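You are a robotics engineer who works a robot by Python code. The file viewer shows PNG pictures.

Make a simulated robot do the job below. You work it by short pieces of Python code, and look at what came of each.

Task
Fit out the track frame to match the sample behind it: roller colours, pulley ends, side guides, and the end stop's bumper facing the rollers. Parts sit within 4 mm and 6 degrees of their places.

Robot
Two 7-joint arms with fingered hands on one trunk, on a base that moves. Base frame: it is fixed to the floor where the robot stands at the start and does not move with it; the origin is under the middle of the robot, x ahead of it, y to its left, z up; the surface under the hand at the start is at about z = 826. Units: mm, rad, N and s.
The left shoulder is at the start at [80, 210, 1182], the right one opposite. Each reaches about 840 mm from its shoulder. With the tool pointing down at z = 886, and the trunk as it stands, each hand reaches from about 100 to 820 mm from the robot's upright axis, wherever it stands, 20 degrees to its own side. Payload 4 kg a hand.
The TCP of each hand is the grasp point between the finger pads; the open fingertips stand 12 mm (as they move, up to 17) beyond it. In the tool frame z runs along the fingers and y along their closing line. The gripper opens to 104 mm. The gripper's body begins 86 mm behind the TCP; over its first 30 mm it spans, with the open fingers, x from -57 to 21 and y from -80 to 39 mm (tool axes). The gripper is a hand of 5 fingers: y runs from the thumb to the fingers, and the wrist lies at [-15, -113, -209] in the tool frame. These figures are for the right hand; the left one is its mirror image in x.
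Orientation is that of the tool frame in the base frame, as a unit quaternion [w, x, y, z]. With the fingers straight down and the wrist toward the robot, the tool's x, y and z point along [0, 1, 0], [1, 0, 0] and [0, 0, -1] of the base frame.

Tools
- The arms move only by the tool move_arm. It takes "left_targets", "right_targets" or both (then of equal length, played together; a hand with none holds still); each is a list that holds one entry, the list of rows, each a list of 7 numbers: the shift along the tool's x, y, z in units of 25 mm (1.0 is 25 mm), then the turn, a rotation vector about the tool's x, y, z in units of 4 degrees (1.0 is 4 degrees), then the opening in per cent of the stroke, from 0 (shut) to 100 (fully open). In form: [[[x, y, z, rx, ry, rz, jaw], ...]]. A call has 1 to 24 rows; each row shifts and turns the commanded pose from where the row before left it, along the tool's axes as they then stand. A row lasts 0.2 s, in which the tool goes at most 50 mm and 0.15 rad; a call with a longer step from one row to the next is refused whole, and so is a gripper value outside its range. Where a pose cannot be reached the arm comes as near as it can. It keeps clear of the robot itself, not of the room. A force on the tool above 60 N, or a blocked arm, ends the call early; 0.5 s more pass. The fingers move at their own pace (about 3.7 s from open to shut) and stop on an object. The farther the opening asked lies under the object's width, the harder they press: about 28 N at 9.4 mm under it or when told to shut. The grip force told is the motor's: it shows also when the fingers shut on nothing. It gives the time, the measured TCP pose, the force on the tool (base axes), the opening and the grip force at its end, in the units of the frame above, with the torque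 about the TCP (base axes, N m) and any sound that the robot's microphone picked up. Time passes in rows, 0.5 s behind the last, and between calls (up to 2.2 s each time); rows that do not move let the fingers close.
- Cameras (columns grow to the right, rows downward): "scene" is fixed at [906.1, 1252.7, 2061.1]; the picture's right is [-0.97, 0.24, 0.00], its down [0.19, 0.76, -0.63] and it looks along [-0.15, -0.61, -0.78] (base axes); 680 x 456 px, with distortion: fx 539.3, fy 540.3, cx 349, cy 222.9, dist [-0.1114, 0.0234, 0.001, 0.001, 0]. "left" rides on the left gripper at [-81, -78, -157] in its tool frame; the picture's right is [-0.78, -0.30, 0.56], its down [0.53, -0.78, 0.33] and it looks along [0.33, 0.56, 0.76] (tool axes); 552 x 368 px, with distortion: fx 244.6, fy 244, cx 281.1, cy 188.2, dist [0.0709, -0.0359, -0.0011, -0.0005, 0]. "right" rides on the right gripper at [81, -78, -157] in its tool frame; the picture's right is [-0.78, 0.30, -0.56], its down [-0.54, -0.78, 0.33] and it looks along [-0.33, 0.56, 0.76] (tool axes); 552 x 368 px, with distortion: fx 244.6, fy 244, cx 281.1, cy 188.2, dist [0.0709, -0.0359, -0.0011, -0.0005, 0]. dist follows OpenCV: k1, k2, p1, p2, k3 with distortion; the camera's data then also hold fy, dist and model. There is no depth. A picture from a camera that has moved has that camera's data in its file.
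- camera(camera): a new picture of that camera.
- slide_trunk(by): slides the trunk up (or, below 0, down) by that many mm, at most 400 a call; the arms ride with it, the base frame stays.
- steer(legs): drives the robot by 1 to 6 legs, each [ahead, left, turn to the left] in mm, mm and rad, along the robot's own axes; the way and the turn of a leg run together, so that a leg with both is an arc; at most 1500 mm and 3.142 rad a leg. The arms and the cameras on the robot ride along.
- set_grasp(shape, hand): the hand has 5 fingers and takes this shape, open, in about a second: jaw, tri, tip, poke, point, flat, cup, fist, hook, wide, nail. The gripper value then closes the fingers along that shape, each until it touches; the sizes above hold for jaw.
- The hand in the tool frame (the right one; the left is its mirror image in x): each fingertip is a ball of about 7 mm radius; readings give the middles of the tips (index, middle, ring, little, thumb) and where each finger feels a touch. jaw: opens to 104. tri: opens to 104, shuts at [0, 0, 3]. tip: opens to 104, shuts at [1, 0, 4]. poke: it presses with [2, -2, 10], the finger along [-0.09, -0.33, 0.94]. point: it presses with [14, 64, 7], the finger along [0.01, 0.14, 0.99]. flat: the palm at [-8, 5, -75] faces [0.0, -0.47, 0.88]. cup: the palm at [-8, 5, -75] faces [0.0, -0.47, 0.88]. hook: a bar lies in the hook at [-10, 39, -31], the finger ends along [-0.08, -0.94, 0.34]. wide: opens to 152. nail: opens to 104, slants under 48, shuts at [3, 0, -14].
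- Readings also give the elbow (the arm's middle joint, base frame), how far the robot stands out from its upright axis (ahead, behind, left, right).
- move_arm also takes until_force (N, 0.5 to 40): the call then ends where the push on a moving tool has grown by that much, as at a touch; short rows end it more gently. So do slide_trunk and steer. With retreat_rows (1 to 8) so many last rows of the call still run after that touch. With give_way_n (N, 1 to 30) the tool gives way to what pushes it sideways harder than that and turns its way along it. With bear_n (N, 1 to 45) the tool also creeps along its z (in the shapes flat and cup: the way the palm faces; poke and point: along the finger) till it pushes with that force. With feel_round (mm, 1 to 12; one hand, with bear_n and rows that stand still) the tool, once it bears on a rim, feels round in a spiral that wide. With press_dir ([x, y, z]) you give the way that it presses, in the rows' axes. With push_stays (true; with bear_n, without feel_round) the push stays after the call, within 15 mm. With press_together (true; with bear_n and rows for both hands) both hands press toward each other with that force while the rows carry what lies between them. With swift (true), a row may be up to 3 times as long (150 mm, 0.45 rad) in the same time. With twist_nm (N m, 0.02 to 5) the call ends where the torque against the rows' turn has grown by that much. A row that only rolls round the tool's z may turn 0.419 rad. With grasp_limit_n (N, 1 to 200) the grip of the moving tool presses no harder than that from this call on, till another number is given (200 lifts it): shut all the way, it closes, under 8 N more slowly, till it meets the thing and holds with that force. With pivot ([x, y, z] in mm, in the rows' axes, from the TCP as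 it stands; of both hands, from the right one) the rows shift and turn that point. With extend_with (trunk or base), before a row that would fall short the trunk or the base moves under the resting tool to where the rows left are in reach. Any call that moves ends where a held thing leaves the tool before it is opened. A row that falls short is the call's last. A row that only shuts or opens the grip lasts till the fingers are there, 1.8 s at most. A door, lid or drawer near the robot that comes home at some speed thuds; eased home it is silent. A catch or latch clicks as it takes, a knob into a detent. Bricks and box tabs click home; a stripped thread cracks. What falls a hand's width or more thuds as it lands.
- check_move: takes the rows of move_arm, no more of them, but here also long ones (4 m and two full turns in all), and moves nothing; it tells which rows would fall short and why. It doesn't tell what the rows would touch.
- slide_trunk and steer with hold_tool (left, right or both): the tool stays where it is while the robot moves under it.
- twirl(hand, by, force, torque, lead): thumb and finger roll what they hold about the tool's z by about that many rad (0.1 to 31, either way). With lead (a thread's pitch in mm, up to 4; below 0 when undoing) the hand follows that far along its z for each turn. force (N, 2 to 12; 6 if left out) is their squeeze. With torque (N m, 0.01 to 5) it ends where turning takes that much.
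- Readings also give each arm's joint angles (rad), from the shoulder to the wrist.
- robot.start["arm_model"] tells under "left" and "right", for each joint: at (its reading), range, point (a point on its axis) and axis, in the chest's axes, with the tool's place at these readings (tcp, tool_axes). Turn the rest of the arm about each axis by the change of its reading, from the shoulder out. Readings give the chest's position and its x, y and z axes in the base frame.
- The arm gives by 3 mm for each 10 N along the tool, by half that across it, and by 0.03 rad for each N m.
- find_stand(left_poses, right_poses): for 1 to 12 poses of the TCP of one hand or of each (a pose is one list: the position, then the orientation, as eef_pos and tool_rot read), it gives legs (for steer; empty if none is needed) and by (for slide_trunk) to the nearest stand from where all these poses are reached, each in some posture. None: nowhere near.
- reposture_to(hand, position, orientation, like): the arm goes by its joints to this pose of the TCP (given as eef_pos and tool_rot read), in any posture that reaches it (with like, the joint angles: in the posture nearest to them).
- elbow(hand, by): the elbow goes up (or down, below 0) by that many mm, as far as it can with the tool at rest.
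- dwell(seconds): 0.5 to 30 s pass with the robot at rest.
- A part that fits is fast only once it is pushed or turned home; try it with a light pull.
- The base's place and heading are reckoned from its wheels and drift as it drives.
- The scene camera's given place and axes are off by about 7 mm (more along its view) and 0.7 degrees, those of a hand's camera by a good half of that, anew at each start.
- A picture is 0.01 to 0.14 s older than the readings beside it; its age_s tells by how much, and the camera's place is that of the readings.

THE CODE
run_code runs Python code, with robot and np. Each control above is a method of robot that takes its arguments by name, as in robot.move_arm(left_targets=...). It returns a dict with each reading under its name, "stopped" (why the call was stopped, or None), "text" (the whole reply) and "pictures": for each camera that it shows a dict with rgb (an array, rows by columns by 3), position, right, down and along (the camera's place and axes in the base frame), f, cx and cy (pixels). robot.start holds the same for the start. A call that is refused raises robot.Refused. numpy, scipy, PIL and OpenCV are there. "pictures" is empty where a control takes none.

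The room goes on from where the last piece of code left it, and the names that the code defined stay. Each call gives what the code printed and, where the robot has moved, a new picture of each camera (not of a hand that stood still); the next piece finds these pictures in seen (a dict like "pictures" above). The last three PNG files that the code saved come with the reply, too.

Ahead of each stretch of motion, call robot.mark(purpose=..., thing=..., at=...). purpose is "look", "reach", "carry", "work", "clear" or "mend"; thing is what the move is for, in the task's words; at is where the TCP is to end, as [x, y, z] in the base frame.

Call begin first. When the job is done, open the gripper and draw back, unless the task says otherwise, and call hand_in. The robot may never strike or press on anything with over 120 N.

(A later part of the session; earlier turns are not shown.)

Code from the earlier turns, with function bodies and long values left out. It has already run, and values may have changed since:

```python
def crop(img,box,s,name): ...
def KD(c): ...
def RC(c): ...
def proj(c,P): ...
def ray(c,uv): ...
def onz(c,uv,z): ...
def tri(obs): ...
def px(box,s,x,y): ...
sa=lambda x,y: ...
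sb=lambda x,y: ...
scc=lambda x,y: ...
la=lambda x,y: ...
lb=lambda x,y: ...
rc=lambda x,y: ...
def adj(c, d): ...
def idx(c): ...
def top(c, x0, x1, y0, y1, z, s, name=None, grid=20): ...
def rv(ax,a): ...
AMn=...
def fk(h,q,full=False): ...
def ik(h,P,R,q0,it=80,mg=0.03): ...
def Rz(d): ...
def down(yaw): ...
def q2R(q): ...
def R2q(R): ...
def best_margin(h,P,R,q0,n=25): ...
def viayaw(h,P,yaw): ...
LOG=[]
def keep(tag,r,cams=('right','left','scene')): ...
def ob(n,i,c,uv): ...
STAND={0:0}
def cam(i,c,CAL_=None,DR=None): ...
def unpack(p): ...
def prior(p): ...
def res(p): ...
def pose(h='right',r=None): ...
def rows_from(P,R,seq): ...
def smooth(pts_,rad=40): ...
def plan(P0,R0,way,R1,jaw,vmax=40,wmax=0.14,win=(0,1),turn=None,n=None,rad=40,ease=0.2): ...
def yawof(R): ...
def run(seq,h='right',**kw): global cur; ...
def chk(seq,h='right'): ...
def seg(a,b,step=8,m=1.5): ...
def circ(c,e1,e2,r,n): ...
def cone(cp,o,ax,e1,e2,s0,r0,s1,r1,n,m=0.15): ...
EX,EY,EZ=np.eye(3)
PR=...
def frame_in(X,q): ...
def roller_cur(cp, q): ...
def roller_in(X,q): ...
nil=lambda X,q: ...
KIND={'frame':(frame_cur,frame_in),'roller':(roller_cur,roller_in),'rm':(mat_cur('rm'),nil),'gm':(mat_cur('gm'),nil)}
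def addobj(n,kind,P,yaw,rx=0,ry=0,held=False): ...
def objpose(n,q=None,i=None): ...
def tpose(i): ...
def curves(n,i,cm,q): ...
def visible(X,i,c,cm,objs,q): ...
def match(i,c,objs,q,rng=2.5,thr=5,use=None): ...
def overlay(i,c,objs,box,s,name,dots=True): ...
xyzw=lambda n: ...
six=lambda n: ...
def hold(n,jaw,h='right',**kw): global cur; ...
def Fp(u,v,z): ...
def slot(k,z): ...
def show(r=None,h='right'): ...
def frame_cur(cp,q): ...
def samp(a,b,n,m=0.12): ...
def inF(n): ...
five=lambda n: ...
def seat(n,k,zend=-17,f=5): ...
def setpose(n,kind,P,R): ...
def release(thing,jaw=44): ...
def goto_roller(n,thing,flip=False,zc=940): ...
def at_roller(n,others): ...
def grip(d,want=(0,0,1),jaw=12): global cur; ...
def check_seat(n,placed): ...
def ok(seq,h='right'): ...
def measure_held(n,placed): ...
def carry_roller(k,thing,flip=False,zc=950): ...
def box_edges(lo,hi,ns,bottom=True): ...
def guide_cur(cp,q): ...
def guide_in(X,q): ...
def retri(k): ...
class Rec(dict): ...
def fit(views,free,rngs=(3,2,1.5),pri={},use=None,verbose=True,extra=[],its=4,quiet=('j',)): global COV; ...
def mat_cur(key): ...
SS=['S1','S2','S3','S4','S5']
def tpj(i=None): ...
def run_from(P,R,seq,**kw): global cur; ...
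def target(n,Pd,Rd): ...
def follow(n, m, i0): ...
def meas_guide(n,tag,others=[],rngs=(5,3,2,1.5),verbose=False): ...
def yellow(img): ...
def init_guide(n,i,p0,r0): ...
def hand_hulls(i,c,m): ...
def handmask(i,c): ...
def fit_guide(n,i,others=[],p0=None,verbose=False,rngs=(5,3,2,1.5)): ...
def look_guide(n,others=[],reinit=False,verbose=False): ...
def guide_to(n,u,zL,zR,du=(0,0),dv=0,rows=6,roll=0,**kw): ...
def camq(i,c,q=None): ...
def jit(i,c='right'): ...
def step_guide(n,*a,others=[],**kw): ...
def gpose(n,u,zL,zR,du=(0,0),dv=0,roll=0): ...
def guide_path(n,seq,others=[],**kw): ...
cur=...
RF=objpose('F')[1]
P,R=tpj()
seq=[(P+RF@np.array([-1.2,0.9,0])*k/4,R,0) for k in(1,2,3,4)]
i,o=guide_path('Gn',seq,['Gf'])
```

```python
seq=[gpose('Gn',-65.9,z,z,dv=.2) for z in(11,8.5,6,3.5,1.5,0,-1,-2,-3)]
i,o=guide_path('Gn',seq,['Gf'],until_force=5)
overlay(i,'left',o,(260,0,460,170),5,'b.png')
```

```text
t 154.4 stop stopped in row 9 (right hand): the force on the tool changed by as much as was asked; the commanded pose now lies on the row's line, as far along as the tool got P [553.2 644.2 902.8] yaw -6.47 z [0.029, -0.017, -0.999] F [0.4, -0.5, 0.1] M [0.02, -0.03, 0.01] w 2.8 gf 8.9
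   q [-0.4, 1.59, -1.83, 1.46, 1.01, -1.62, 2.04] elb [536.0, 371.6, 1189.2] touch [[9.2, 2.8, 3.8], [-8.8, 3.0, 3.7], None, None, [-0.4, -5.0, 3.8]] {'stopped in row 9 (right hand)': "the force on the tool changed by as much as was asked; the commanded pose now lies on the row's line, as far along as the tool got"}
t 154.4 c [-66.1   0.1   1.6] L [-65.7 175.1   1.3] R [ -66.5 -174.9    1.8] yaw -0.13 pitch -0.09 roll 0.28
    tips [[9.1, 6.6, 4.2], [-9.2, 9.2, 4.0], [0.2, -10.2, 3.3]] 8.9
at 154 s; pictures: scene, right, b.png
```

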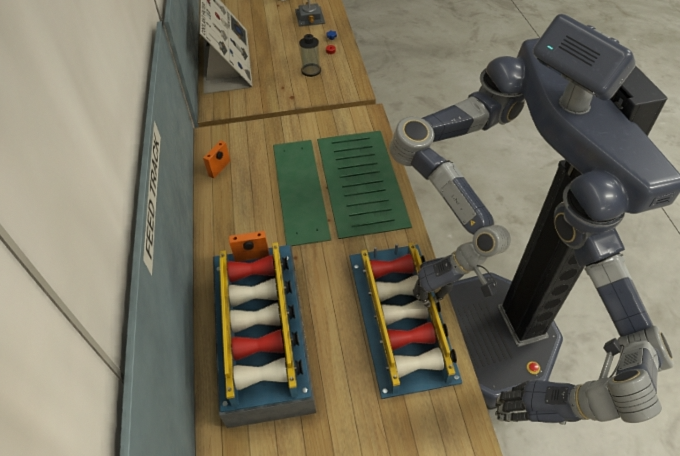

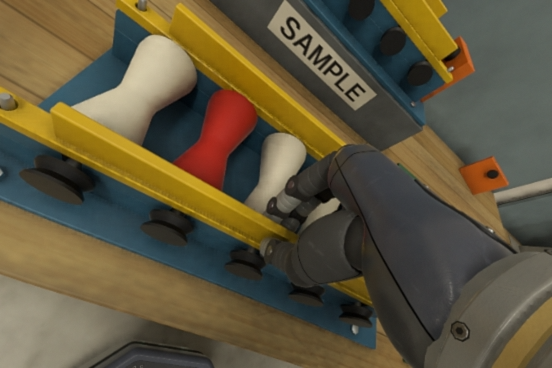

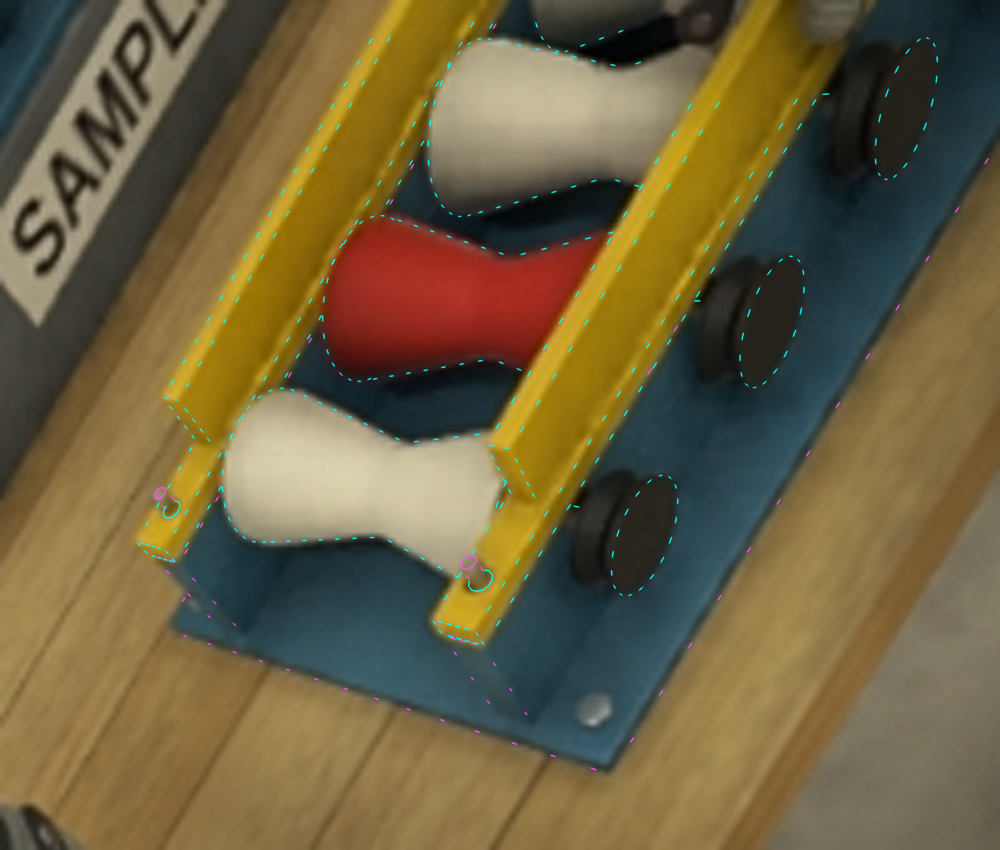

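```python
PR.update(sa=42.,sb=9.,sh=82.,bz=62.,br=12.,bt=5.,shr=4.,shx=30.)
def stop_cur(cp,q):
    o=box_edges((-q['sa'],-q['sb'],0),(q['sa'],q['sb'],q['sh']),(14,4,14))
    o+=[circ((s*q['shx'],0,q['sh']),EX,EY,q['shr'],10) for s in(-1,1)]
    o+=[circ((0,q['sb']+q['bt'],q['bz']),EX,EZ,q['br'],16),circ((0,q['sb'],q['bz']),EX,EZ,q['br'],16)]
    return np.vstack(o)
def stop_in(X,q):
    x,y,z=X[...,0],X[...,1],X[...,2];e=.05
    return ((np.abs(x)<q['sa']-e)&(np.abs(y)<q['sb']-e)&(z>e)&(z<q['sh']-e))|((np.hypot(x,z-q['bz'])<q['br']-.1)&(y>0)&(y<q['sb']+q['bt']-e))
KIND['stop']=(stop_cur,stop_in)
a,b=retri('stopH1')[0],retri('stopH2')[0];c=(a+b)/2
addobj('E','stop',(c[0],c[1],819),np.degrees(np.arctan2((a-b)[1],(a-b)[0])))
a,b=retri('S_h2')[0],retri('S_h1')[0];c=(a+b)/2
addobj('ES','stop',(c[0],c[1],c[2]-82),-3.7)
VE=[(0,'scene',['E','ES']),(0,'right',['E']),(0,'left',['ES']),(19,'right',['E']),(20,'right',['E']),(44,'right',['E']),(45,'right',['E']),(46,'right',['E']),(len(LOG)-1,'right',['E'])]
SD=['sa','sb','sh','bz','br','bt','shr']
fit(VE,xyzw('E')+xyzw('ES')+SD,rngs=(4,3,2,1.5),pri={k:(PR[k],2) for k in SD})
overlay(44,'right',['E'],(360,70,480,190),8,'a.png');overlay(0,'scene',['E'],(190,125,250,190),14,'b.png');overlay(0,'left',['ES'],(180,10,250,90),12,'c.png')
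cs=camq(0,'scene');print('back edge',[onz(cs,uv,819) for uv in[(195,128),(194,250),(195,450)]])
```

```text
s0/E:140,0.21 s0/ES:139,0.23 r0/E:140,0.21 l0/ES:116,0.11 r19/E:90,0.30 r20/E:103,0.27 r44/E:112,0.25 r45/E:115,0.26 r46/E:119,0.42 r51/E:141,0.34
E.x 1025.98(0.15), E.y -35.47(0.13), E.z 816.04(0.19), E.yaw 47.77(0.22), ES.x 963.16(0.18), ES.y 410.88(0.14), ES.z 914.39(0.24), ES.yaw -3.43(0.22), sa 44.95(0.07), sb 11.34(0.11), sh 84.03(0.18), bz 66.62(0.22), br 13.35(0.08), bt 2.03(0.44), shr 4.35(0.12)
back edge [array([1090.7, -254.4,  819. ]), array([1128. ,  277.9,  819. ]), array([1170.3,  842.1,  819. ])]
at 154 s; pictures: a.png, b.png, c.png
```

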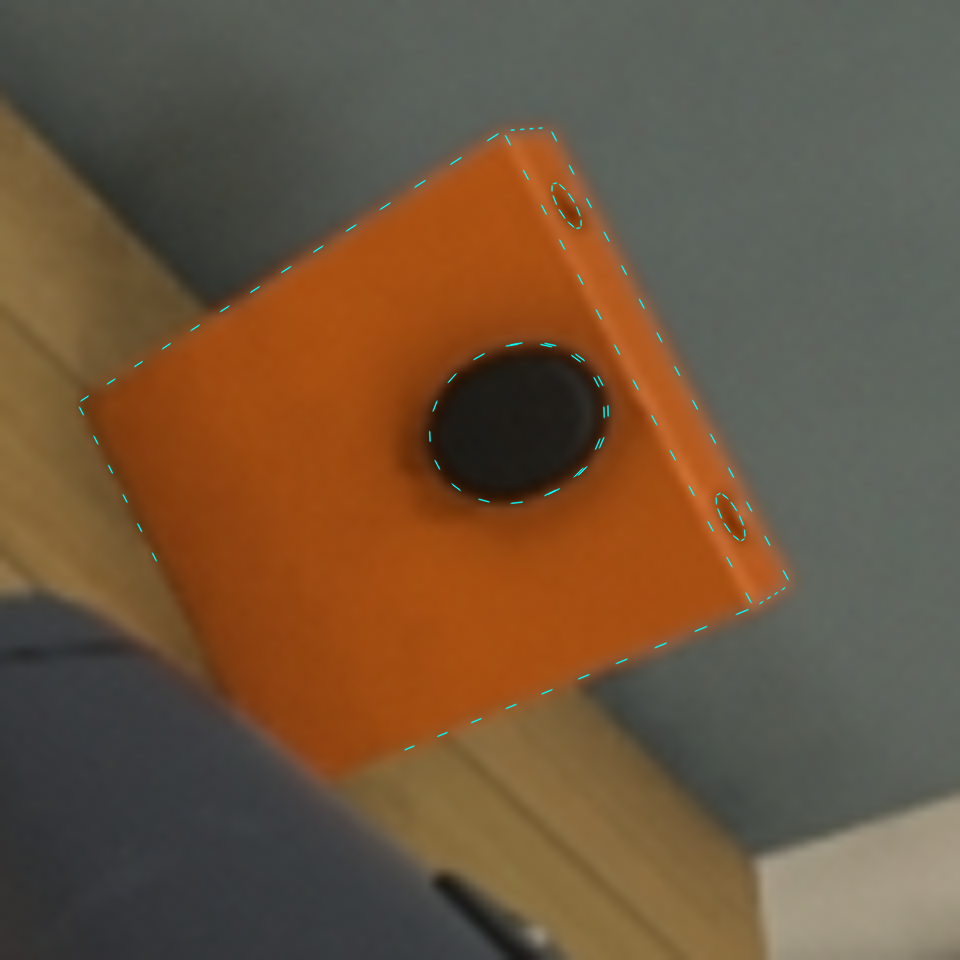

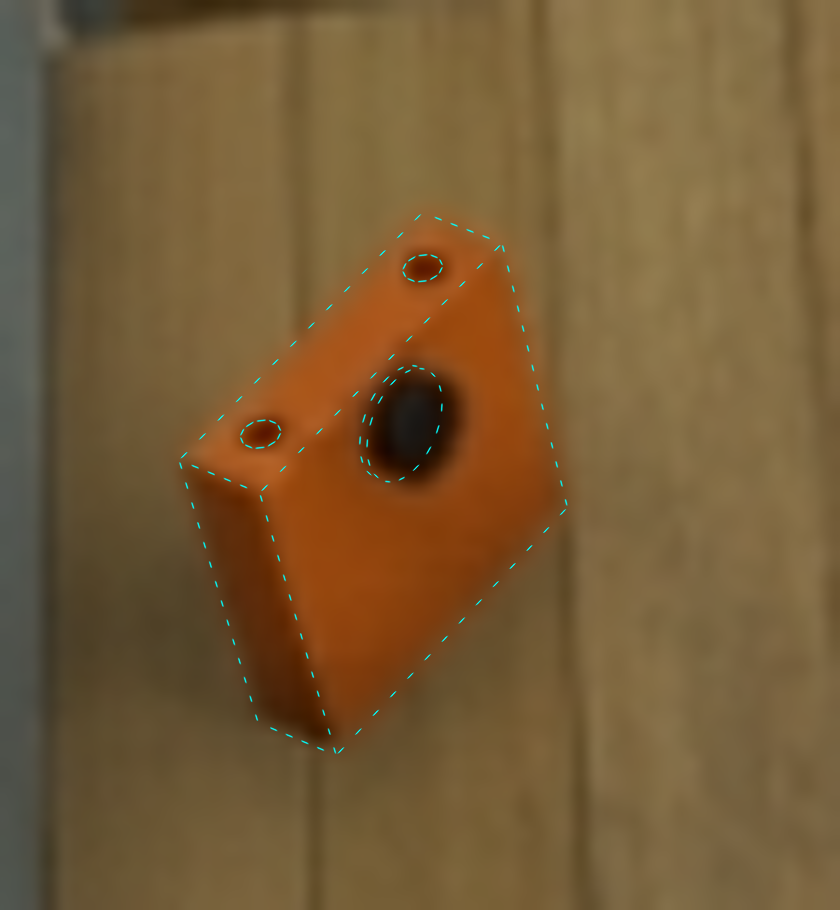

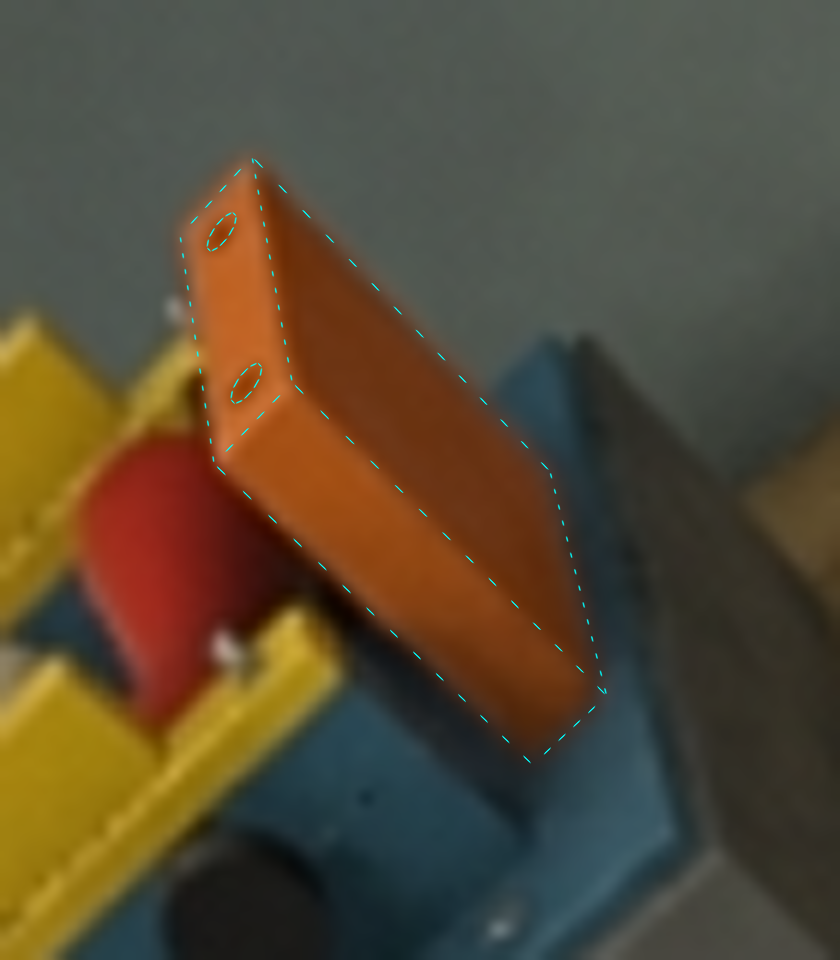

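```python
PR['bt']=6.;PR['br']=12.5
Ep=objpose('E')[0];pl=Fp(0,PR['spv'],-PR['ph'])
print(Ep,pl)
P,R=pose()
for dx,dy in[(120,-100),(150,-40),(170,0),(190,30),(140,-80),(100,-160),(80,-220)]:
    D=np.array([dx,dy,0.])
    seq=[(P+[0,0,50],R,50),(Ep-D+[0,0,130],down(-42.2),50),(Ep-D+[0,0,68],down(-42.2),50),(Ep-D+[0,0,130],down(-42.2),50),((Ep+pl)/2-D+[0,0,135],down(-68),50),(pl-D+[0,0,135],down(-93.8),50),(pl-D+[0,0,66],down(-93.8),50),(pl-D+[0,0,66],down(-100),50)]
    t=robot.check_move(right_targets=[rows_from(P,R,seq)])['text'].split('\n')[0]
    ch=np.array(cur['chest position']);q1,m1=viayaw('right',Ep-D+[0,0,68]-ch,-43);q2,m2=viayaw('right',pl-D+[0,0,68]-ch,-95)
    print(dx,dy,t,'\n   ',None if q1 is None else q1.round(2).tolist(),None if q2 is None else (q2.round(2).tolist(),fk('right',q2,True)[2][3]+ch+D))
```

```text
[1026.   -35.5  816. ] [604.3 433.8 823.4]
120 -100 every row is in reach 
    [0.34, 1.3, -0.71, 0.32, 0.26, -1.04, 0.73] None
150 -40 every row is in reach 
    [0.5, 1.24, -0.67, 0.47, 0.27, -1.06, 0.62] None
170 0 right hand would fall short: row 6, 7, 8 (row 6: the arm would meet the robot's body; short by 15.0 mm and 0.017 rad; another posture of the arm reaches the last pose; with extend_with the robot looks for a place from which the rows are in reach) 
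    [0.58, 1.22, -0.66, 0.5, 0.29, -1.06, 0.54] None
190 30 right hand would fall short: row 6, 7, 8 (row 6: the arm would meet the robot's body; short by 36.0 mm and 0.052 rad; the last pose is in reach with the trunk moved by -50.0 mm; with extend_with the robot looks for a place from which the rows are in reach) 
    [0.66, 1.2, -0.64, 0.55, 0.31, -1.06, 0.47] None
140 -80 every row is in reach 
    [0.43, 1.22, -0.67, 0.5, 0.22, -1.11, 0.7] None
100 -160 every row is in reach 
    [0.19, 1.36, -0.73, 0.17, 0.25, -1.01, 0.83] None
80 -220 every row is in reach 
    None ([-0.93, 1.61, -2.43, 0.46, 2.24, -1.89, 2.89], array([ 519.3,  278.1, 1205.4]))
at 154 s; pictures: scene
```

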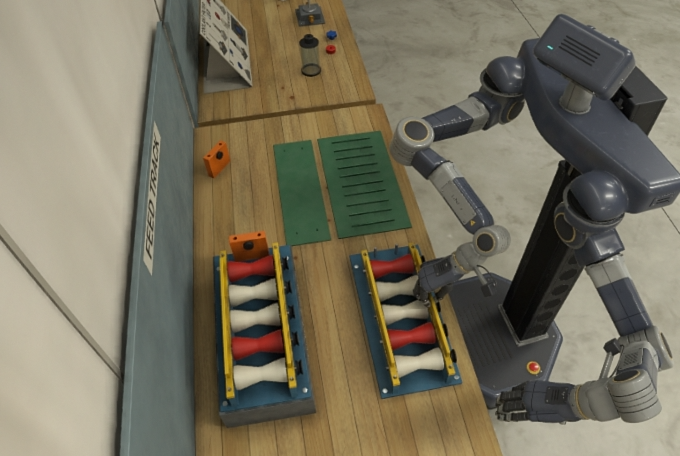

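```python
qs=np.array([-0.5,1.61,-2.3,0.9,2.0,-1.8,2.8]);qp=np.array([0.43,1.3,-0.9,0.5,0.5,-1.1,0.7])
for dx,dy,hd in[(140,-80,0),(130,-120,0),(140,-140,0),(120,-160,0),(160,-120,0),(180,-100,-10),(170,-60,-10),(200,-60,-15),(100,-130,10),(0,0,0)]:
    o=[]
    for Pt,yw,q0 in((Ep+[0,0,68],-42.2,qp),(pl+[0,0,68],-93.8,qs),(pl+[0,0,125],-93.8,qs)):
        Pr=Rz(-1-hd)@(Pt-ch-[dx,dy,0]);q,m=best_margin('right',Pr,down(yw-1-hd),q0,40)
        o.append((round(float(m),2),None if q is None else q.round(2).tolist()))
    print(dx,dy,hd,o)
```

```text
140 -80 0 [(0.5, [0.52, 1.25, -0.93, 0.54, 0.44, -1.09, 0.76]), (-1.0, None), (-1.0, None)]
130 -120 0 [(0.5, [0.45, 1.26, -0.95, 0.54, 0.42, -1.12, 0.83]), (-1.0, None), (-1.0, None)]
140 -140 0 [(0.63, [0.47, 1.22, -0.97, 0.66, 0.39, -1.19, 0.89]), (-1.0, None), (-1.0, None)]
120 -160 0 [(0.47, [0.37, 1.27, -0.96, 0.51, 0.4, -1.14, 0.9]), (-1.0, None), (-1.0, None)]
160 -120 0 [(0.75, [0.57, 1.17, -0.97, 0.79, 0.39, -1.23, 0.88]), (-1.0, None), (-1.0, None)]
180 -100 -10 [(0.6, [0.34, 1.23, -0.97, 0.63, 0.42, -1.15, 0.84]), (-1.0, None), (-1.0, None)]
170 -60 -10 [(0.39, [0.31, 1.29, -0.93, 0.43, 0.47, -1.04, 0.72]), (-1.0, None), (-1.0, None)]
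200 -60 -15 [(0.51, [0.28, 1.25, -0.95, 0.54, 0.46, -1.09, 0.75]), (-1.0, None), (-1.0, None)]
100 -130 10 [(0.54, [0.65, 1.24, -0.93, 0.57, 0.41, -1.14, 0.82]), (-1.0, None), (-1.0, None)]
0 0 0 [(-1.0, None), (0.11, [-0.24, 1.91, -2.42, 1.32, 2.06, -1.55, 2.89]), (0.13, [-0.18, 2.0, -2.3, 1.35, 2.06, -1.67, 2.87])]
at 154 s; pictures: none, as the robot has not moved
```

```python
rng_=np.random.default_rng(0);rg=AMn['right']['rg']
for dx,dy,hd in[(135,-110,0),(0,0,0)]:
    Pr=Rz(-1-hd)@(pl+[0,0,68]-ch-[dx,dy,0]);sols=[]
    for k in range(150):
        q0=rng_.uniform(rg[:,0],rg[:,1]);q0[1]=abs(q0[1]);q,e_=ik('right',Pr,down(-94.8-hd),q0,120)
        if e_<.005 and q[1]>0:sols.append((q,fk('right',q,True)[2][3]+ch+[dx,dy,0]))
    sols.sort(key=lambda s:(s[0][5]>0,s[0][2]));print(dx,dy,len(sols))
    for q,el in sols[::max(1,len(sols)//16)]:print('  ',q.round(2).tolist(),el)
```

```text
135 -110 96
   [-0.51, 1.77, -2.15, 1.32, 2.07, -1.71, -2.97] [ 646.2  285.9 1249.3]
   [-0.42, 1.56, -1.84, 1.32, 1.78, -1.94, -2.89] [ 666.3  260.6 1179.4]
   [-0.41, 1.51, -1.78, 1.32, 1.73, -1.98, -2.88] [ 667.2  257.4 1166. ]
   [-1.71, 1.18, 1.35, 1.32, -1.73, -1.98, 1.96] [ 325.5  427.2 1060.4]
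   [-1.73, 1.26, 1.46, 1.32, -1.83, -1.9, 1.98] [ 319.8  435.3 1084.8]
   [-1.72, 1.51, 1.78, 1.32, -2.13, -1.67, 2.08] [ 321.   450.4 1164.2]
   [-1.68, 1.63, 1.94, 1.32, -2.29, -1.57, 2.15] [ 332.8  451.9 1204. ]
   [-1.61, 1.76, 2.14, 1.32, -2.49, -1.47, 2.26] [ 354.4  448.2 1245.9]
   [-0.68, 1.94, -2.49, 1.32, -0.79, 1.53, 0.03] [ 605.5  318.9 1301.1]
   [-0.47, 1.7, -2.04, 1.32, -1.18, 1.79, 0.21] [ 656.4  275.3 1225.4]
   [-0.42, 1.56, -1.84, 1.32, -1.35, 1.93, 0.25] [ 666.3  260.7 1180.6]
   [-0.41, 1.51, -1.78, 1.32, -1.41, 1.98, 0.26] [ 667.3  257.4 1166.2]
   [-1.72, 1.21, 1.39, 1.32, 1.37, 1.95, -1.18] [ 322.8  430.5 1069.9]
   [-1.73, 1.47, 1.72, 1.32, 1.06, 1.71, -1.09] [ 318.7  448.9 1150.4]
   [-1.65, 1.7, 2.05, 1.32, 0.75, 1.51, -0.93] [ 343.4  450.5 1227.5]
   [-1.48, 1.91, 2.42, 1.32, 0.38, 1.37, -0.71] [ 395.   434.7 1292.2]
0 0 94
   [-0.3, 1.95, -2.54, 1.32, 2.15, -1.48, 2.85] [ 512.4  337.5 1304.9]
   [-1.21, 0.97, 1.0, 1.32, -1.49, -1.98, 1.61] [318.  498.8 999.6]
   [-1.22, 0.98, 1.02, 1.32, -1.51, -1.96, 1.61] [ 316.3  501.9 1003. ]
   [-1.27, 1.05, 1.14, 1.32, -1.61, -1.89, 1.61] [ 309.1  516.2 1021.1]
   [-1.33, 1.4, 1.64, 1.32, -2.07, -1.54, 1.7] [ 299.2  559.2 1129.3]
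   [-1.32, 1.48, 1.74, 1.32, -2.17, -1.47, 1.75] [ 303.   561.7 1155. ]
   [-1.29, 1.62, 1.93, 1.32, -2.37, -1.36, 1.84] [ 314.9  559.3 1200.2]
   [-0.3, 1.95, -2.54, 1.32, -0.99, 1.48, -0.29] [ 512.4  337.3 1305. ]
   [-0.22, 1.89, -2.38, 1.32, -1.12, 1.57, -0.24] [ 525.5  315.3 1286.1]
   [-0.14, 1.79, -2.19, 1.32, -1.28, 1.69, -0.19] [ 538.8  289.8 1255.5]
   [-0.06, 1.65, -1.97, 1.32, -1.49, 1.85, -0.16] [ 548.2  264.8 1209.3]
   [-0.02, 1.54, -1.82, 1.32, -1.63, 1.96, -0.16] [ 549.5  253.4 1175.9]
   [-0.02, 1.53, -1.8, 1.32, -1.65, 1.98, -0.16] [ 549.4  252.2 1170.2]
   [-0.02, 1.53, -1.8, 1.32, -1.65, 1.98, -0.16] [ 549.4  252.  1170. ]
   [-1.29, 1.11, 1.24, 1.32, 1.45, 1.82, -1.53] [ 303.8  528.1 1039.6]
   [-1.34, 1.35, 1.58, 1.32, 1.14, 1.58, -1.46] [ 297.9  556.4 1113.7]
   [-1.31, 1.56, 1.84, 1.32, 0.86, 1.41, -1.35] [ 308.6  561.5 1180.2]
   [-1.13, 1.87, 2.33, 1.32, 0.31, 1.21, -1.04] [ 356.2  528.9 1279.3]
   [-1.03, 1.95, 2.53, 1.32, 0.11, 1.19, -0.91] [ 379.   507.  1303.9]
at 154 s; pictures: none, as the robot has not moved
```

```python
qs=np.array([0.2,1.7,-2.1,1.5,1.7,-1.7,2.6])
for pit in(-30,-15,15,30):
  for dx,dy,hd in[(135,-110,0),(160,-30,0)]:
    o=[]
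    for Pt,yw,q0 in((Ep+[0,0,68],-42.2,qp),(pl+[0,0,68],-93.8,qs)):
        Pr=Rz(-1-hd)@(Pt-ch-[dx,dy,0]);Rt=down(yw-1-hd)@rv(EY,np.radians(pit));q,m=best_margin('right',Pr,Rt,q0,40)
        o.append((round(float(m),2),None if q is None else q.round(2).tolist(),Pr+Rt@[-15,-113,-209]))
    print(pit,dx,dy,o)
for X,Y,hd in[(170,560,-10),(170,560,-20),(190,540,-25),(170,620,-15),(170,680,0),(200,560,-20),(200,520,-30)]:
    Pr=Rz(-hd)@(pl+[0,0,68]-[X+4,Y,1182]);q,m=best_margin('right',Pr,down(-93.8-hd),qs,40);print(X,Y,hd,Pr,round(m,2),None if q is None else q.round(2).tolist(),'wrist',Pr+down(-93.8-hd)@[-15,-113,-209])
```

```text
-30 135 -110 [(-1.0, None, array([ 692. , -272. , -105.4])), (0.19, [-0.5, 1.72, -2.32, 1.01, 2.45, -1.82, 2.72], array([398.9, 165.4, -98. ]))]
-30 160 -30 [(-1.0, None, array([ 665.6, -351.5, -105.4])), (0.21, [-0.27, 1.82, -2.3, 1.41, 2.4, -1.66, 2.8], array([372.6,  85.9, -98. ]))]
-15 135 -110 [(0.15, [0.25, 1.37, -1.02, 0.18, 0.36, -1.14, 0.75], array([ 656.5, -309.8,  -88.1])), (0.09, [-0.59, 1.87, -2.46, 1.19, 2.46, -1.63, 2.91], array([347.2, 169.8, -80.7]))]
-15 160 -30 [(0.27, [0.44, 1.34, -1.01, 0.3, 0.38, -1.11, 0.64], array([ 630.1, -389.4,  -88.1])), (0.04, [-0.43, 2.01, -2.48, 1.57, 2.45, -1.44, 2.96], array([320.8,  90.2, -80.7]))]
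15 135 -110 [(0.72, [0.62, 1.13, -0.86, 0.75, 0.51, -1.02, 0.83], array([ 582.4, -388.7,  -95.9])), (-1.0, None, array([239.4, 178.8, -88.5]))]
15 160 -30 [(0.65, [0.75, 1.15, -0.82, 0.69, 0.61, -0.97, 0.62], array([ 556. , -468.2,  -95.9])), (-1.0, None, array([213. ,  99.3, -88.5]))]
30 135 -110 [(0.81, [0.72, 1.02, -0.77, 0.84, 0.64, -0.87, 0.76], array([ 548.9, -424.3, -120.4])), (-1.0, None, array([ 190.7,  182.9, -113. ]))]
30 160 -30 [(0.7, [0.82, 1.06, -0.71, 0.73, 0.8, -0.86, 0.5], array([ 522.5, -503.9, -120.4])), (-1.0, None, array([ 164.3,  103.4, -113. ]))]
170 560 -10 [ 445.7  -49.6 -290.6] 0.21 [-0.19, 1.85, -2.31, 1.34, 1.85, -1.57, 2.79] wrist [418.6  61.1 -81.6]
170 560 -20 [ 447.5   28.6 -290.6] 0.32 [-0.37, 1.77, -2.25, 1.16, 1.77, -1.64, 2.68] wrist [401.6 132.9 -81.6]
190 540 -25 [ 416.7   77.1 -290.6] 0.31 [-0.5, 1.75, -2.23, 1.11, 1.77, -1.67, 2.69] wrist [361.9 177.1 -81.6]
170 620 -15 [ 463.8  -68.5 -290.6] 0.3 [-0.1, 1.84, -2.27, 1.37, 1.74, -1.56, 2.7] wrist [427.2  39.4 -81.6]
170 680 0 [ 430.3 -246.2 -290.6] 0.23 [0.57, 1.66, -1.96, 1.71, 1.37, -1.78, 2.77] wrist [ 422.8 -132.5  -81.6]
200 560 -20 [ 419.3   18.3 -290.6] 0.23 [-0.37, 1.83, -2.29, 1.3, 1.83, -1.59, 2.77] wrist [373.4 122.6 -81.6]
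200 520 -30 [ 389.8  125.5 -290.6] 0.31 [-0.65, 1.72, -2.22, 1.01, 1.77, -1.69, 2.66] wrist [326.4 220.3 -81.6]
at 154 s; pictures: none, as the robot has not moved
```

```python
release('side guide',22)
P,R=pose()
robot.mark(purpose='reach',thing='end stop',at=[Ep[0],Ep[1],886])
way=[P-R[:,2]*55,(850,118,960)];L=smooth([P]+way)[1]
seq=plan(P,R,way,down(-42.2),lambda u:22 if u*L<50 else 50,win=(50/L,1),rad=30)
if ok(seq):
    run(seq);keep('preDrive',cur);iPre=len(LOG)-1
    cur=robot.steer(legs=[[137,-132,0]]);show();print(cur['robot x, y, heading'])
    e=keep('stand2',cur);i=len(LOG)-1;STAND[i]=2;PR.update(d2x=0.,d2y=0.,d2a=0.)
    overlay(i,'right',['E','GM'],(0,0,552,368),2.5,'a.png')
    o=['F','Gf','Gn']+SS
    fit([(iPre,c,o) for c in('left','scene')],six('Gn')+six('Gf')+jit(iPre,'left'),rngs=(2,1.5),verbose=False)
    for n in('Gf','Gn'):print(n,inF(n)[0],[round(PR[n+k],2) for k in('.yaw','.rx','.ry')])
```

```text
t 155.9 stop None P [553.1 644.5 902.6] yaw -6.47 z [0.029, -0.017, -0.999] F [0.18, -0.27, 0.29] M [0.0, -0.02, -0.01] w 22.5 gf 0.0
   q [-0.4, 1.59, -1.83, 1.46, 1.01, -1.62, 2.04] elb [536.0, 371.6, 1189.2] touch None {}
t 161.1 stop None P [850.2 118.  960.8] yaw -41.99 z [0.004, -0.005, -1.0] F [-0.3, 0.3, 0.0] M [-0.01, 0.01, -0.01] w 50.3 gf 0.0
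   q [0.68, 1.66, -1.77, 1.01, 1.15, -1.17, 1.23] elb [477.2, 69.8, 1209.3] touch None {}
t 163.3 stop None P [990.2 -10.9 959.7] yaw -41.99 z [0.004, -0.005, -1.0] F [0.2, -0.8, -0.5] M [-0.02, -0.01, -0.02] w 50.3 gf 0.0
   q [0.68, 1.66, -1.77, 1.01, 1.15, -1.17, 1.23] elb [616.4, -60.9, 1208.9] touch None {}
[311.5, 347.5, 0.018]
Gf [65.6  0.5  1.5] [-3.79, 0.02, -0.64]
Gn [-66.1   0.7   1.9] [-3.8, -0.05, 0.08]
at 163 s; pictures: scene, right, left, a.png
```

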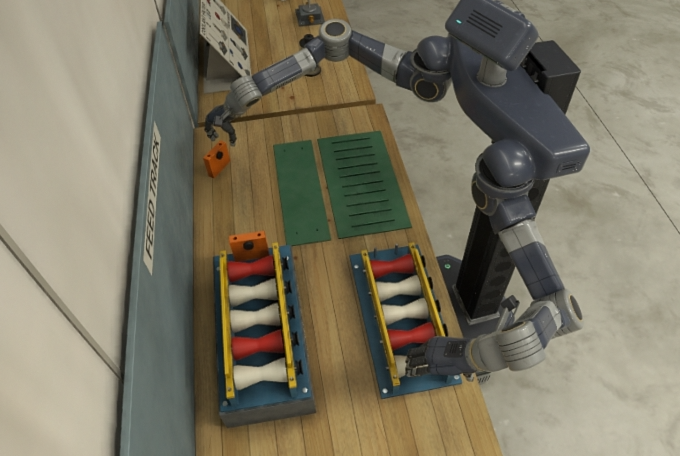

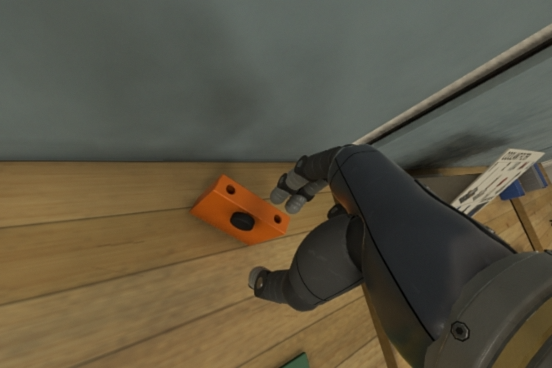

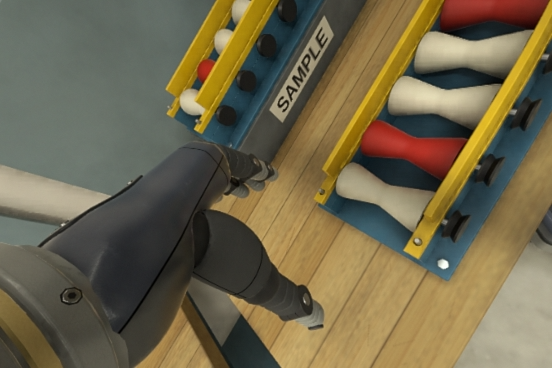

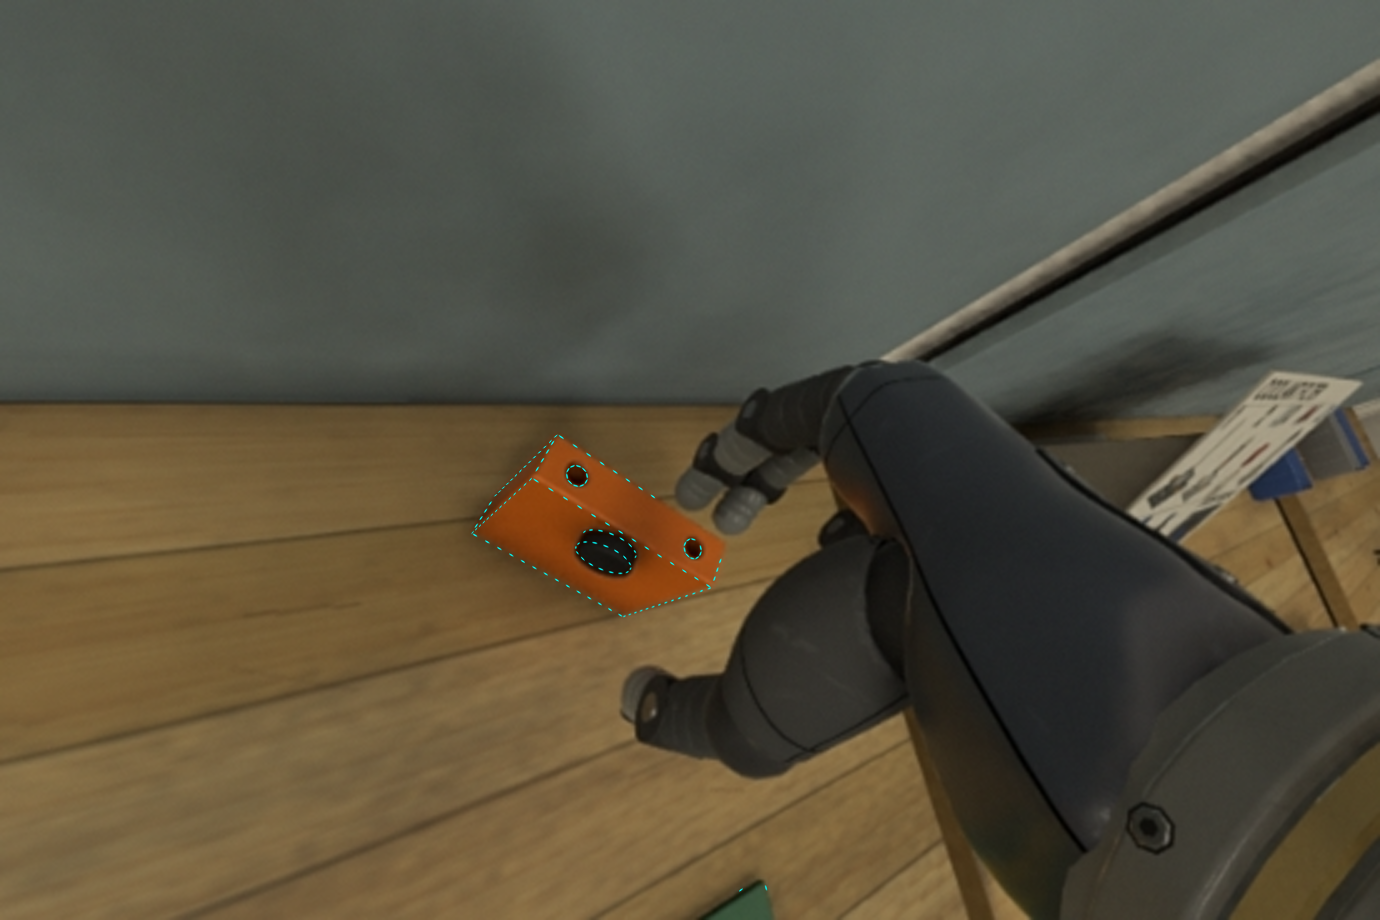

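```python
CURSTAND=2
_keep=keep
def keep(tag,r,cams=('right','left','scene')):
    e=_keep(tag,r,cams);STAND[len(LOG)-1]=CURSTAND;return e
i2=len(LOG)-1
VE2=VE+[(iPre,'right',['E','GM']),(i2,'right',['E','GM']),(i2,'left',['F','Gf','Gn']+SS)]
fit(VE2,xyzw('E')+xyzw('ES')+SD+['d2x','d2y','d2a']+jit(iPre)+jit(i2)+jit(i2,'left'),rngs=(3,2,1.5),pri={k:(PR[k],1) for k in SD})
cm=camq(i2,'right');print('wall',[onz(cm,px((0,0),2.5,*uv),817) for uv in[(300,402),(560,404),(720,406)]])
def tpose(i):
    P,R=pose('right',LOG[i]['r']);s=STAND.get(i,1)
    if s!=1:
        D=Rz(PR['d%da'%s]);c0=np.array([600,300,0]);P=D@(P-c0)+c0+[PR['d%dx'%s],PR['d%dy'%s],0];R=D@R
    return P,R
Ep,RE=objpose('E');Pg=Ep+RE@np.array([0,2.5,PR['bz']+3]);print(Pg)
P,R=tpj();seq=plan(P,R,[Pg+[0,0,48],Pg],down(PR['E.yaw']-90),46,vmax=18,rad=15,win=(0,.5))
t=robot.check_move(right_targets=[rows_from(P,R,seq)])['text'];print(t)
if 'every row' in t:
    run_from(P,R,seq);keep('atE',cur);i=len(LOG)-1
    fit([(i,'right',['E'])],jit(i));P,R=tpj();d=R.T@(Pg-P);print(d)
    overlay(i,'right',['E'],(140,110,380,330),5,'a.png')
```

```text
s0/E:140,0.17 s0/ES:141,0.22 r0/E:139,0.17 l0/ES:120,0.12 r19/E:88,0.34 r20/E:102,0.27 r44/E:110,0.22 r45/E:113,0.28 r46/E:119,0.43 r51/E:139,0.37 r52/E:139,0.22 r52/GM:24,0.11 r53/E:131,0.26 r53/GM:2,0.20 l53/F:70,0.25 l53/Gf:161,0.15 l53/Gn:154,0.25 l53/S1:21,0.29 l53/S2:46,0.36 l53/S3:64,0.21 l53/S4:70,0.28 l53/S5:70,0.27
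E.x 1026.13(0.14), E.y -35.59(0.12), E.z 816.11(0.18), E.yaw 47.85(0.13), ES.x 963.16(0.18), ES.y 410.83(0.13), ES.z 914.51(0.22), ES.yaw -3.49(0.22), sa 45.01(0.06), sb 11.25(0.09), sh 83.90(0.17), bz 67.14(0.20), br 12.80(0.07), bt 7.11(0.26), shr 4.41(0.09), d2x 0.16(0.54), d2y -0.79(0.56), d2a -0.03(0.04), j52right0 0.13(0.30), j52right1 0.33(0.36), j52right2 -0.67(0.29), j52right3 0.03(0.05), j52right4 0.03(0.05), j52right5 -0.02(0.04), j53right0 -0.13(0.60), j53right1 0.45(0.56), j53right2 -0.70(0.42), j53right3 0.04(0.06), j53right4 0.02(0.05), j53right5 -0.01(0.06), j53left0 0.13(0.60), j53left1 -0.45(0.56), j53left2 -1.29(0.21), j53left3 0.01(0.04), j53left4 -0.05(0.04), j53left5 -0.01(0.04)
wall [array([1119.6,   62.7,  817. ]), array([1111.7,  -58.9,  817. ]), array([1103.1, -176.3,  817. ])]
[1024.3  -33.9  886.3]
every row is in reach
right fingertips at the last pose, as now bent (base frame): [[1055.0, -49.0, 884.0], [1043.0, -62.0, 883.0], [1003.0, -47.0, 944.0], [994.0, -54.0, 949.0], [999.0, -10.0, 885.0]]
t 165.0 stop None P [1024.7  -33.3  886.1] yaw -41.99 z [-0.002, -0.001, -1.0] F [-0.2, 0.8, -0.7] M [-0.01, 0.03, -0.01] w 48.0 gf 0.1
   q [0.56, 1.5, -1.8, 0.7, 1.12, -1.0, 1.12] elb [642.3, -32.0, 1162.5] touch None {}
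r54/E:72,0.21
j54right0 -1.06(0.21), j54right1 0.71(0.33), j54right2 -0.18(0.52), j54right3 0.03(0.06), j54right4 0.05(0.05), j54right5 0.00(0.06)
[ 0.2  0.7 -0.3]
at 165 s; pictures: scene, right, a.png
```

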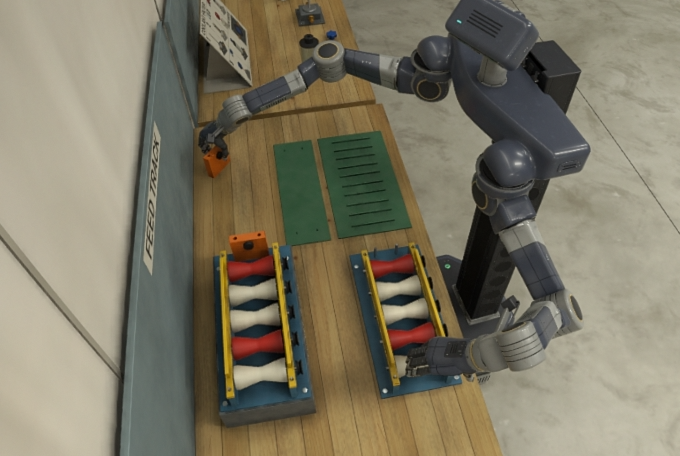

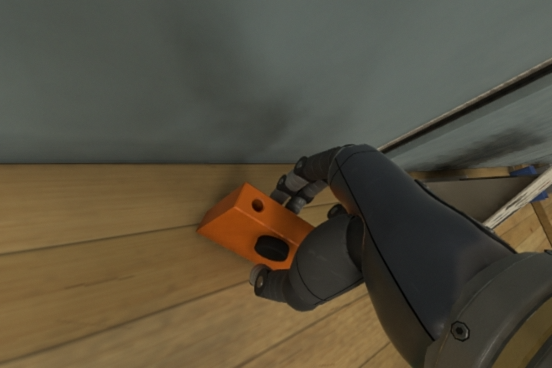

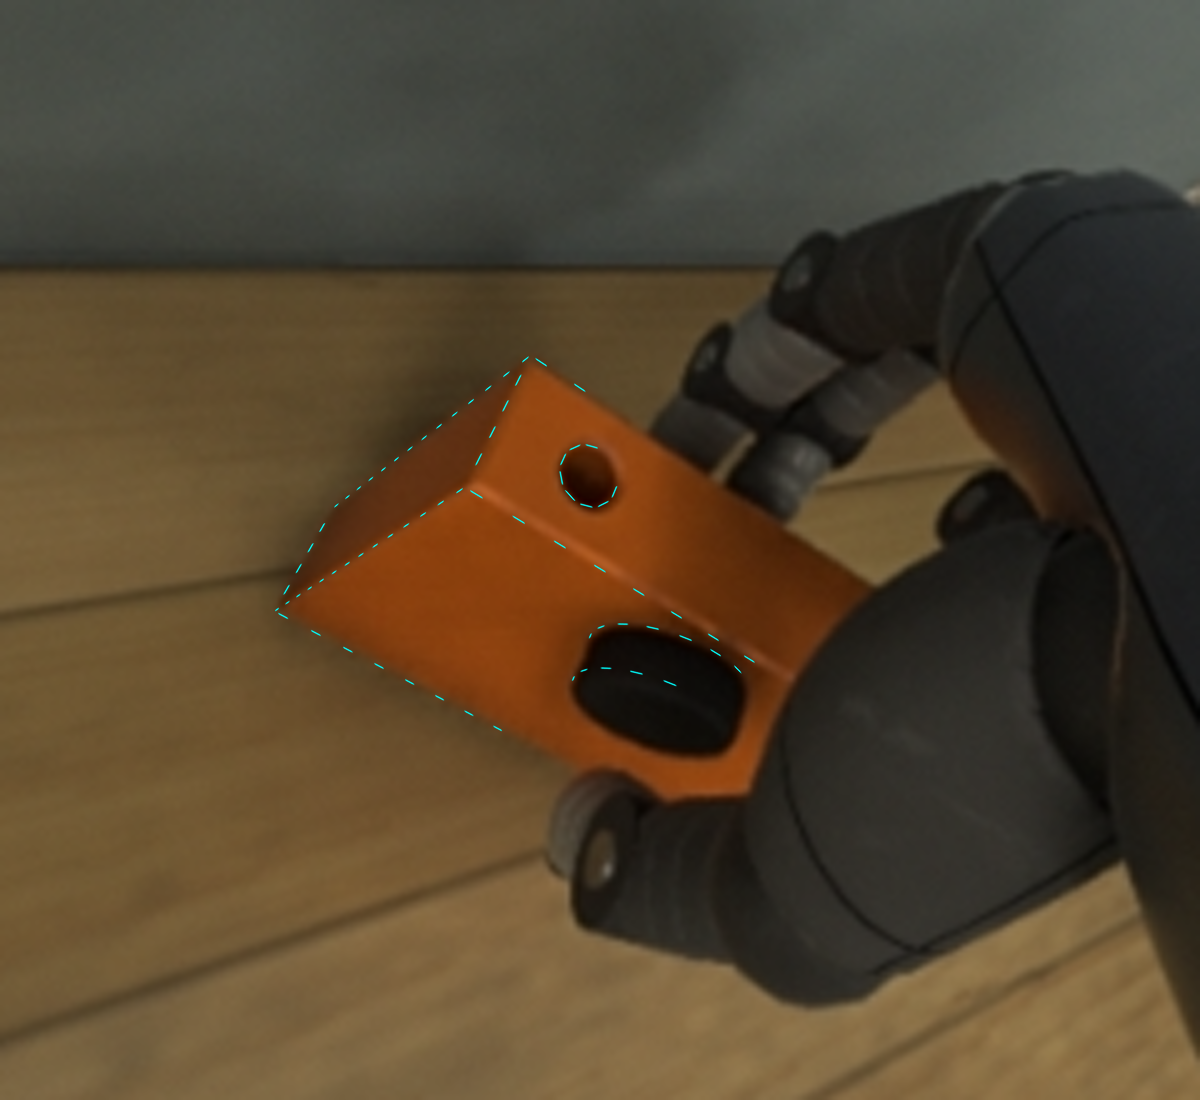

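```python
iAt=len(LOG)-1
hold(1,0,grasp_limit_n=12);print(cur['right_fingertips'])
keep('gripE',cur);i=len(LOG)-1
for a,b in zip(jit(i),jit(iAt)):PR[a]=PR[b]
dP=tpose(iAt)[0]-tpose(i)[0]
for k in range(3):PR[jit(i)[k]]+=dP[k]
setpose('Ea','stop',*objpose('E'))
fit([(i,'right',['Ea']),(i,'scene',['Ea'])],six('Ea'),rngs=(5,3,2,1.5))
overlay(i,'right',['Ea'],(140,110,380,330),5,'a.png')
```

```text
t 166.7 stop None P [1024.8  -33.2  886. ] yaw -41.99 z [-0.002, -0.001, -1.0] F [-0.06, 0.14, -0.04] M [0.02, -0.04, -0.02] w 26.7 gf 12.7
   q [0.56, 1.5, -1.8, 0.7, 1.12, -1.01, 1.12] elb [641.0, -33.2, 1158.7] touch [[9.3, 15.1, 3.5], [-8.9, 14.8, 3.0], None, None, [0.0, -18.0, 3.0]] {}
[[8.6, 18.9, 3.9], [-8.3, 20.4, 2.9], [-25.3, -6.7, -60.6], [-35.9, -7.7, -65.9], [-0.4, -22.5, 3.1]]
r55/Ea:61,0.11 s55/Ea:58,0.21
Ea.x 1026.03(0.23), Ea.y -35.83(0.37), Ea.z 816.73(0.92), Ea.yaw 47.67(0.27), Ea.rx -0.01(0.17), Ea.ry 0.07(0.16)
at 167 s; pictures: scene, right, a.png
```

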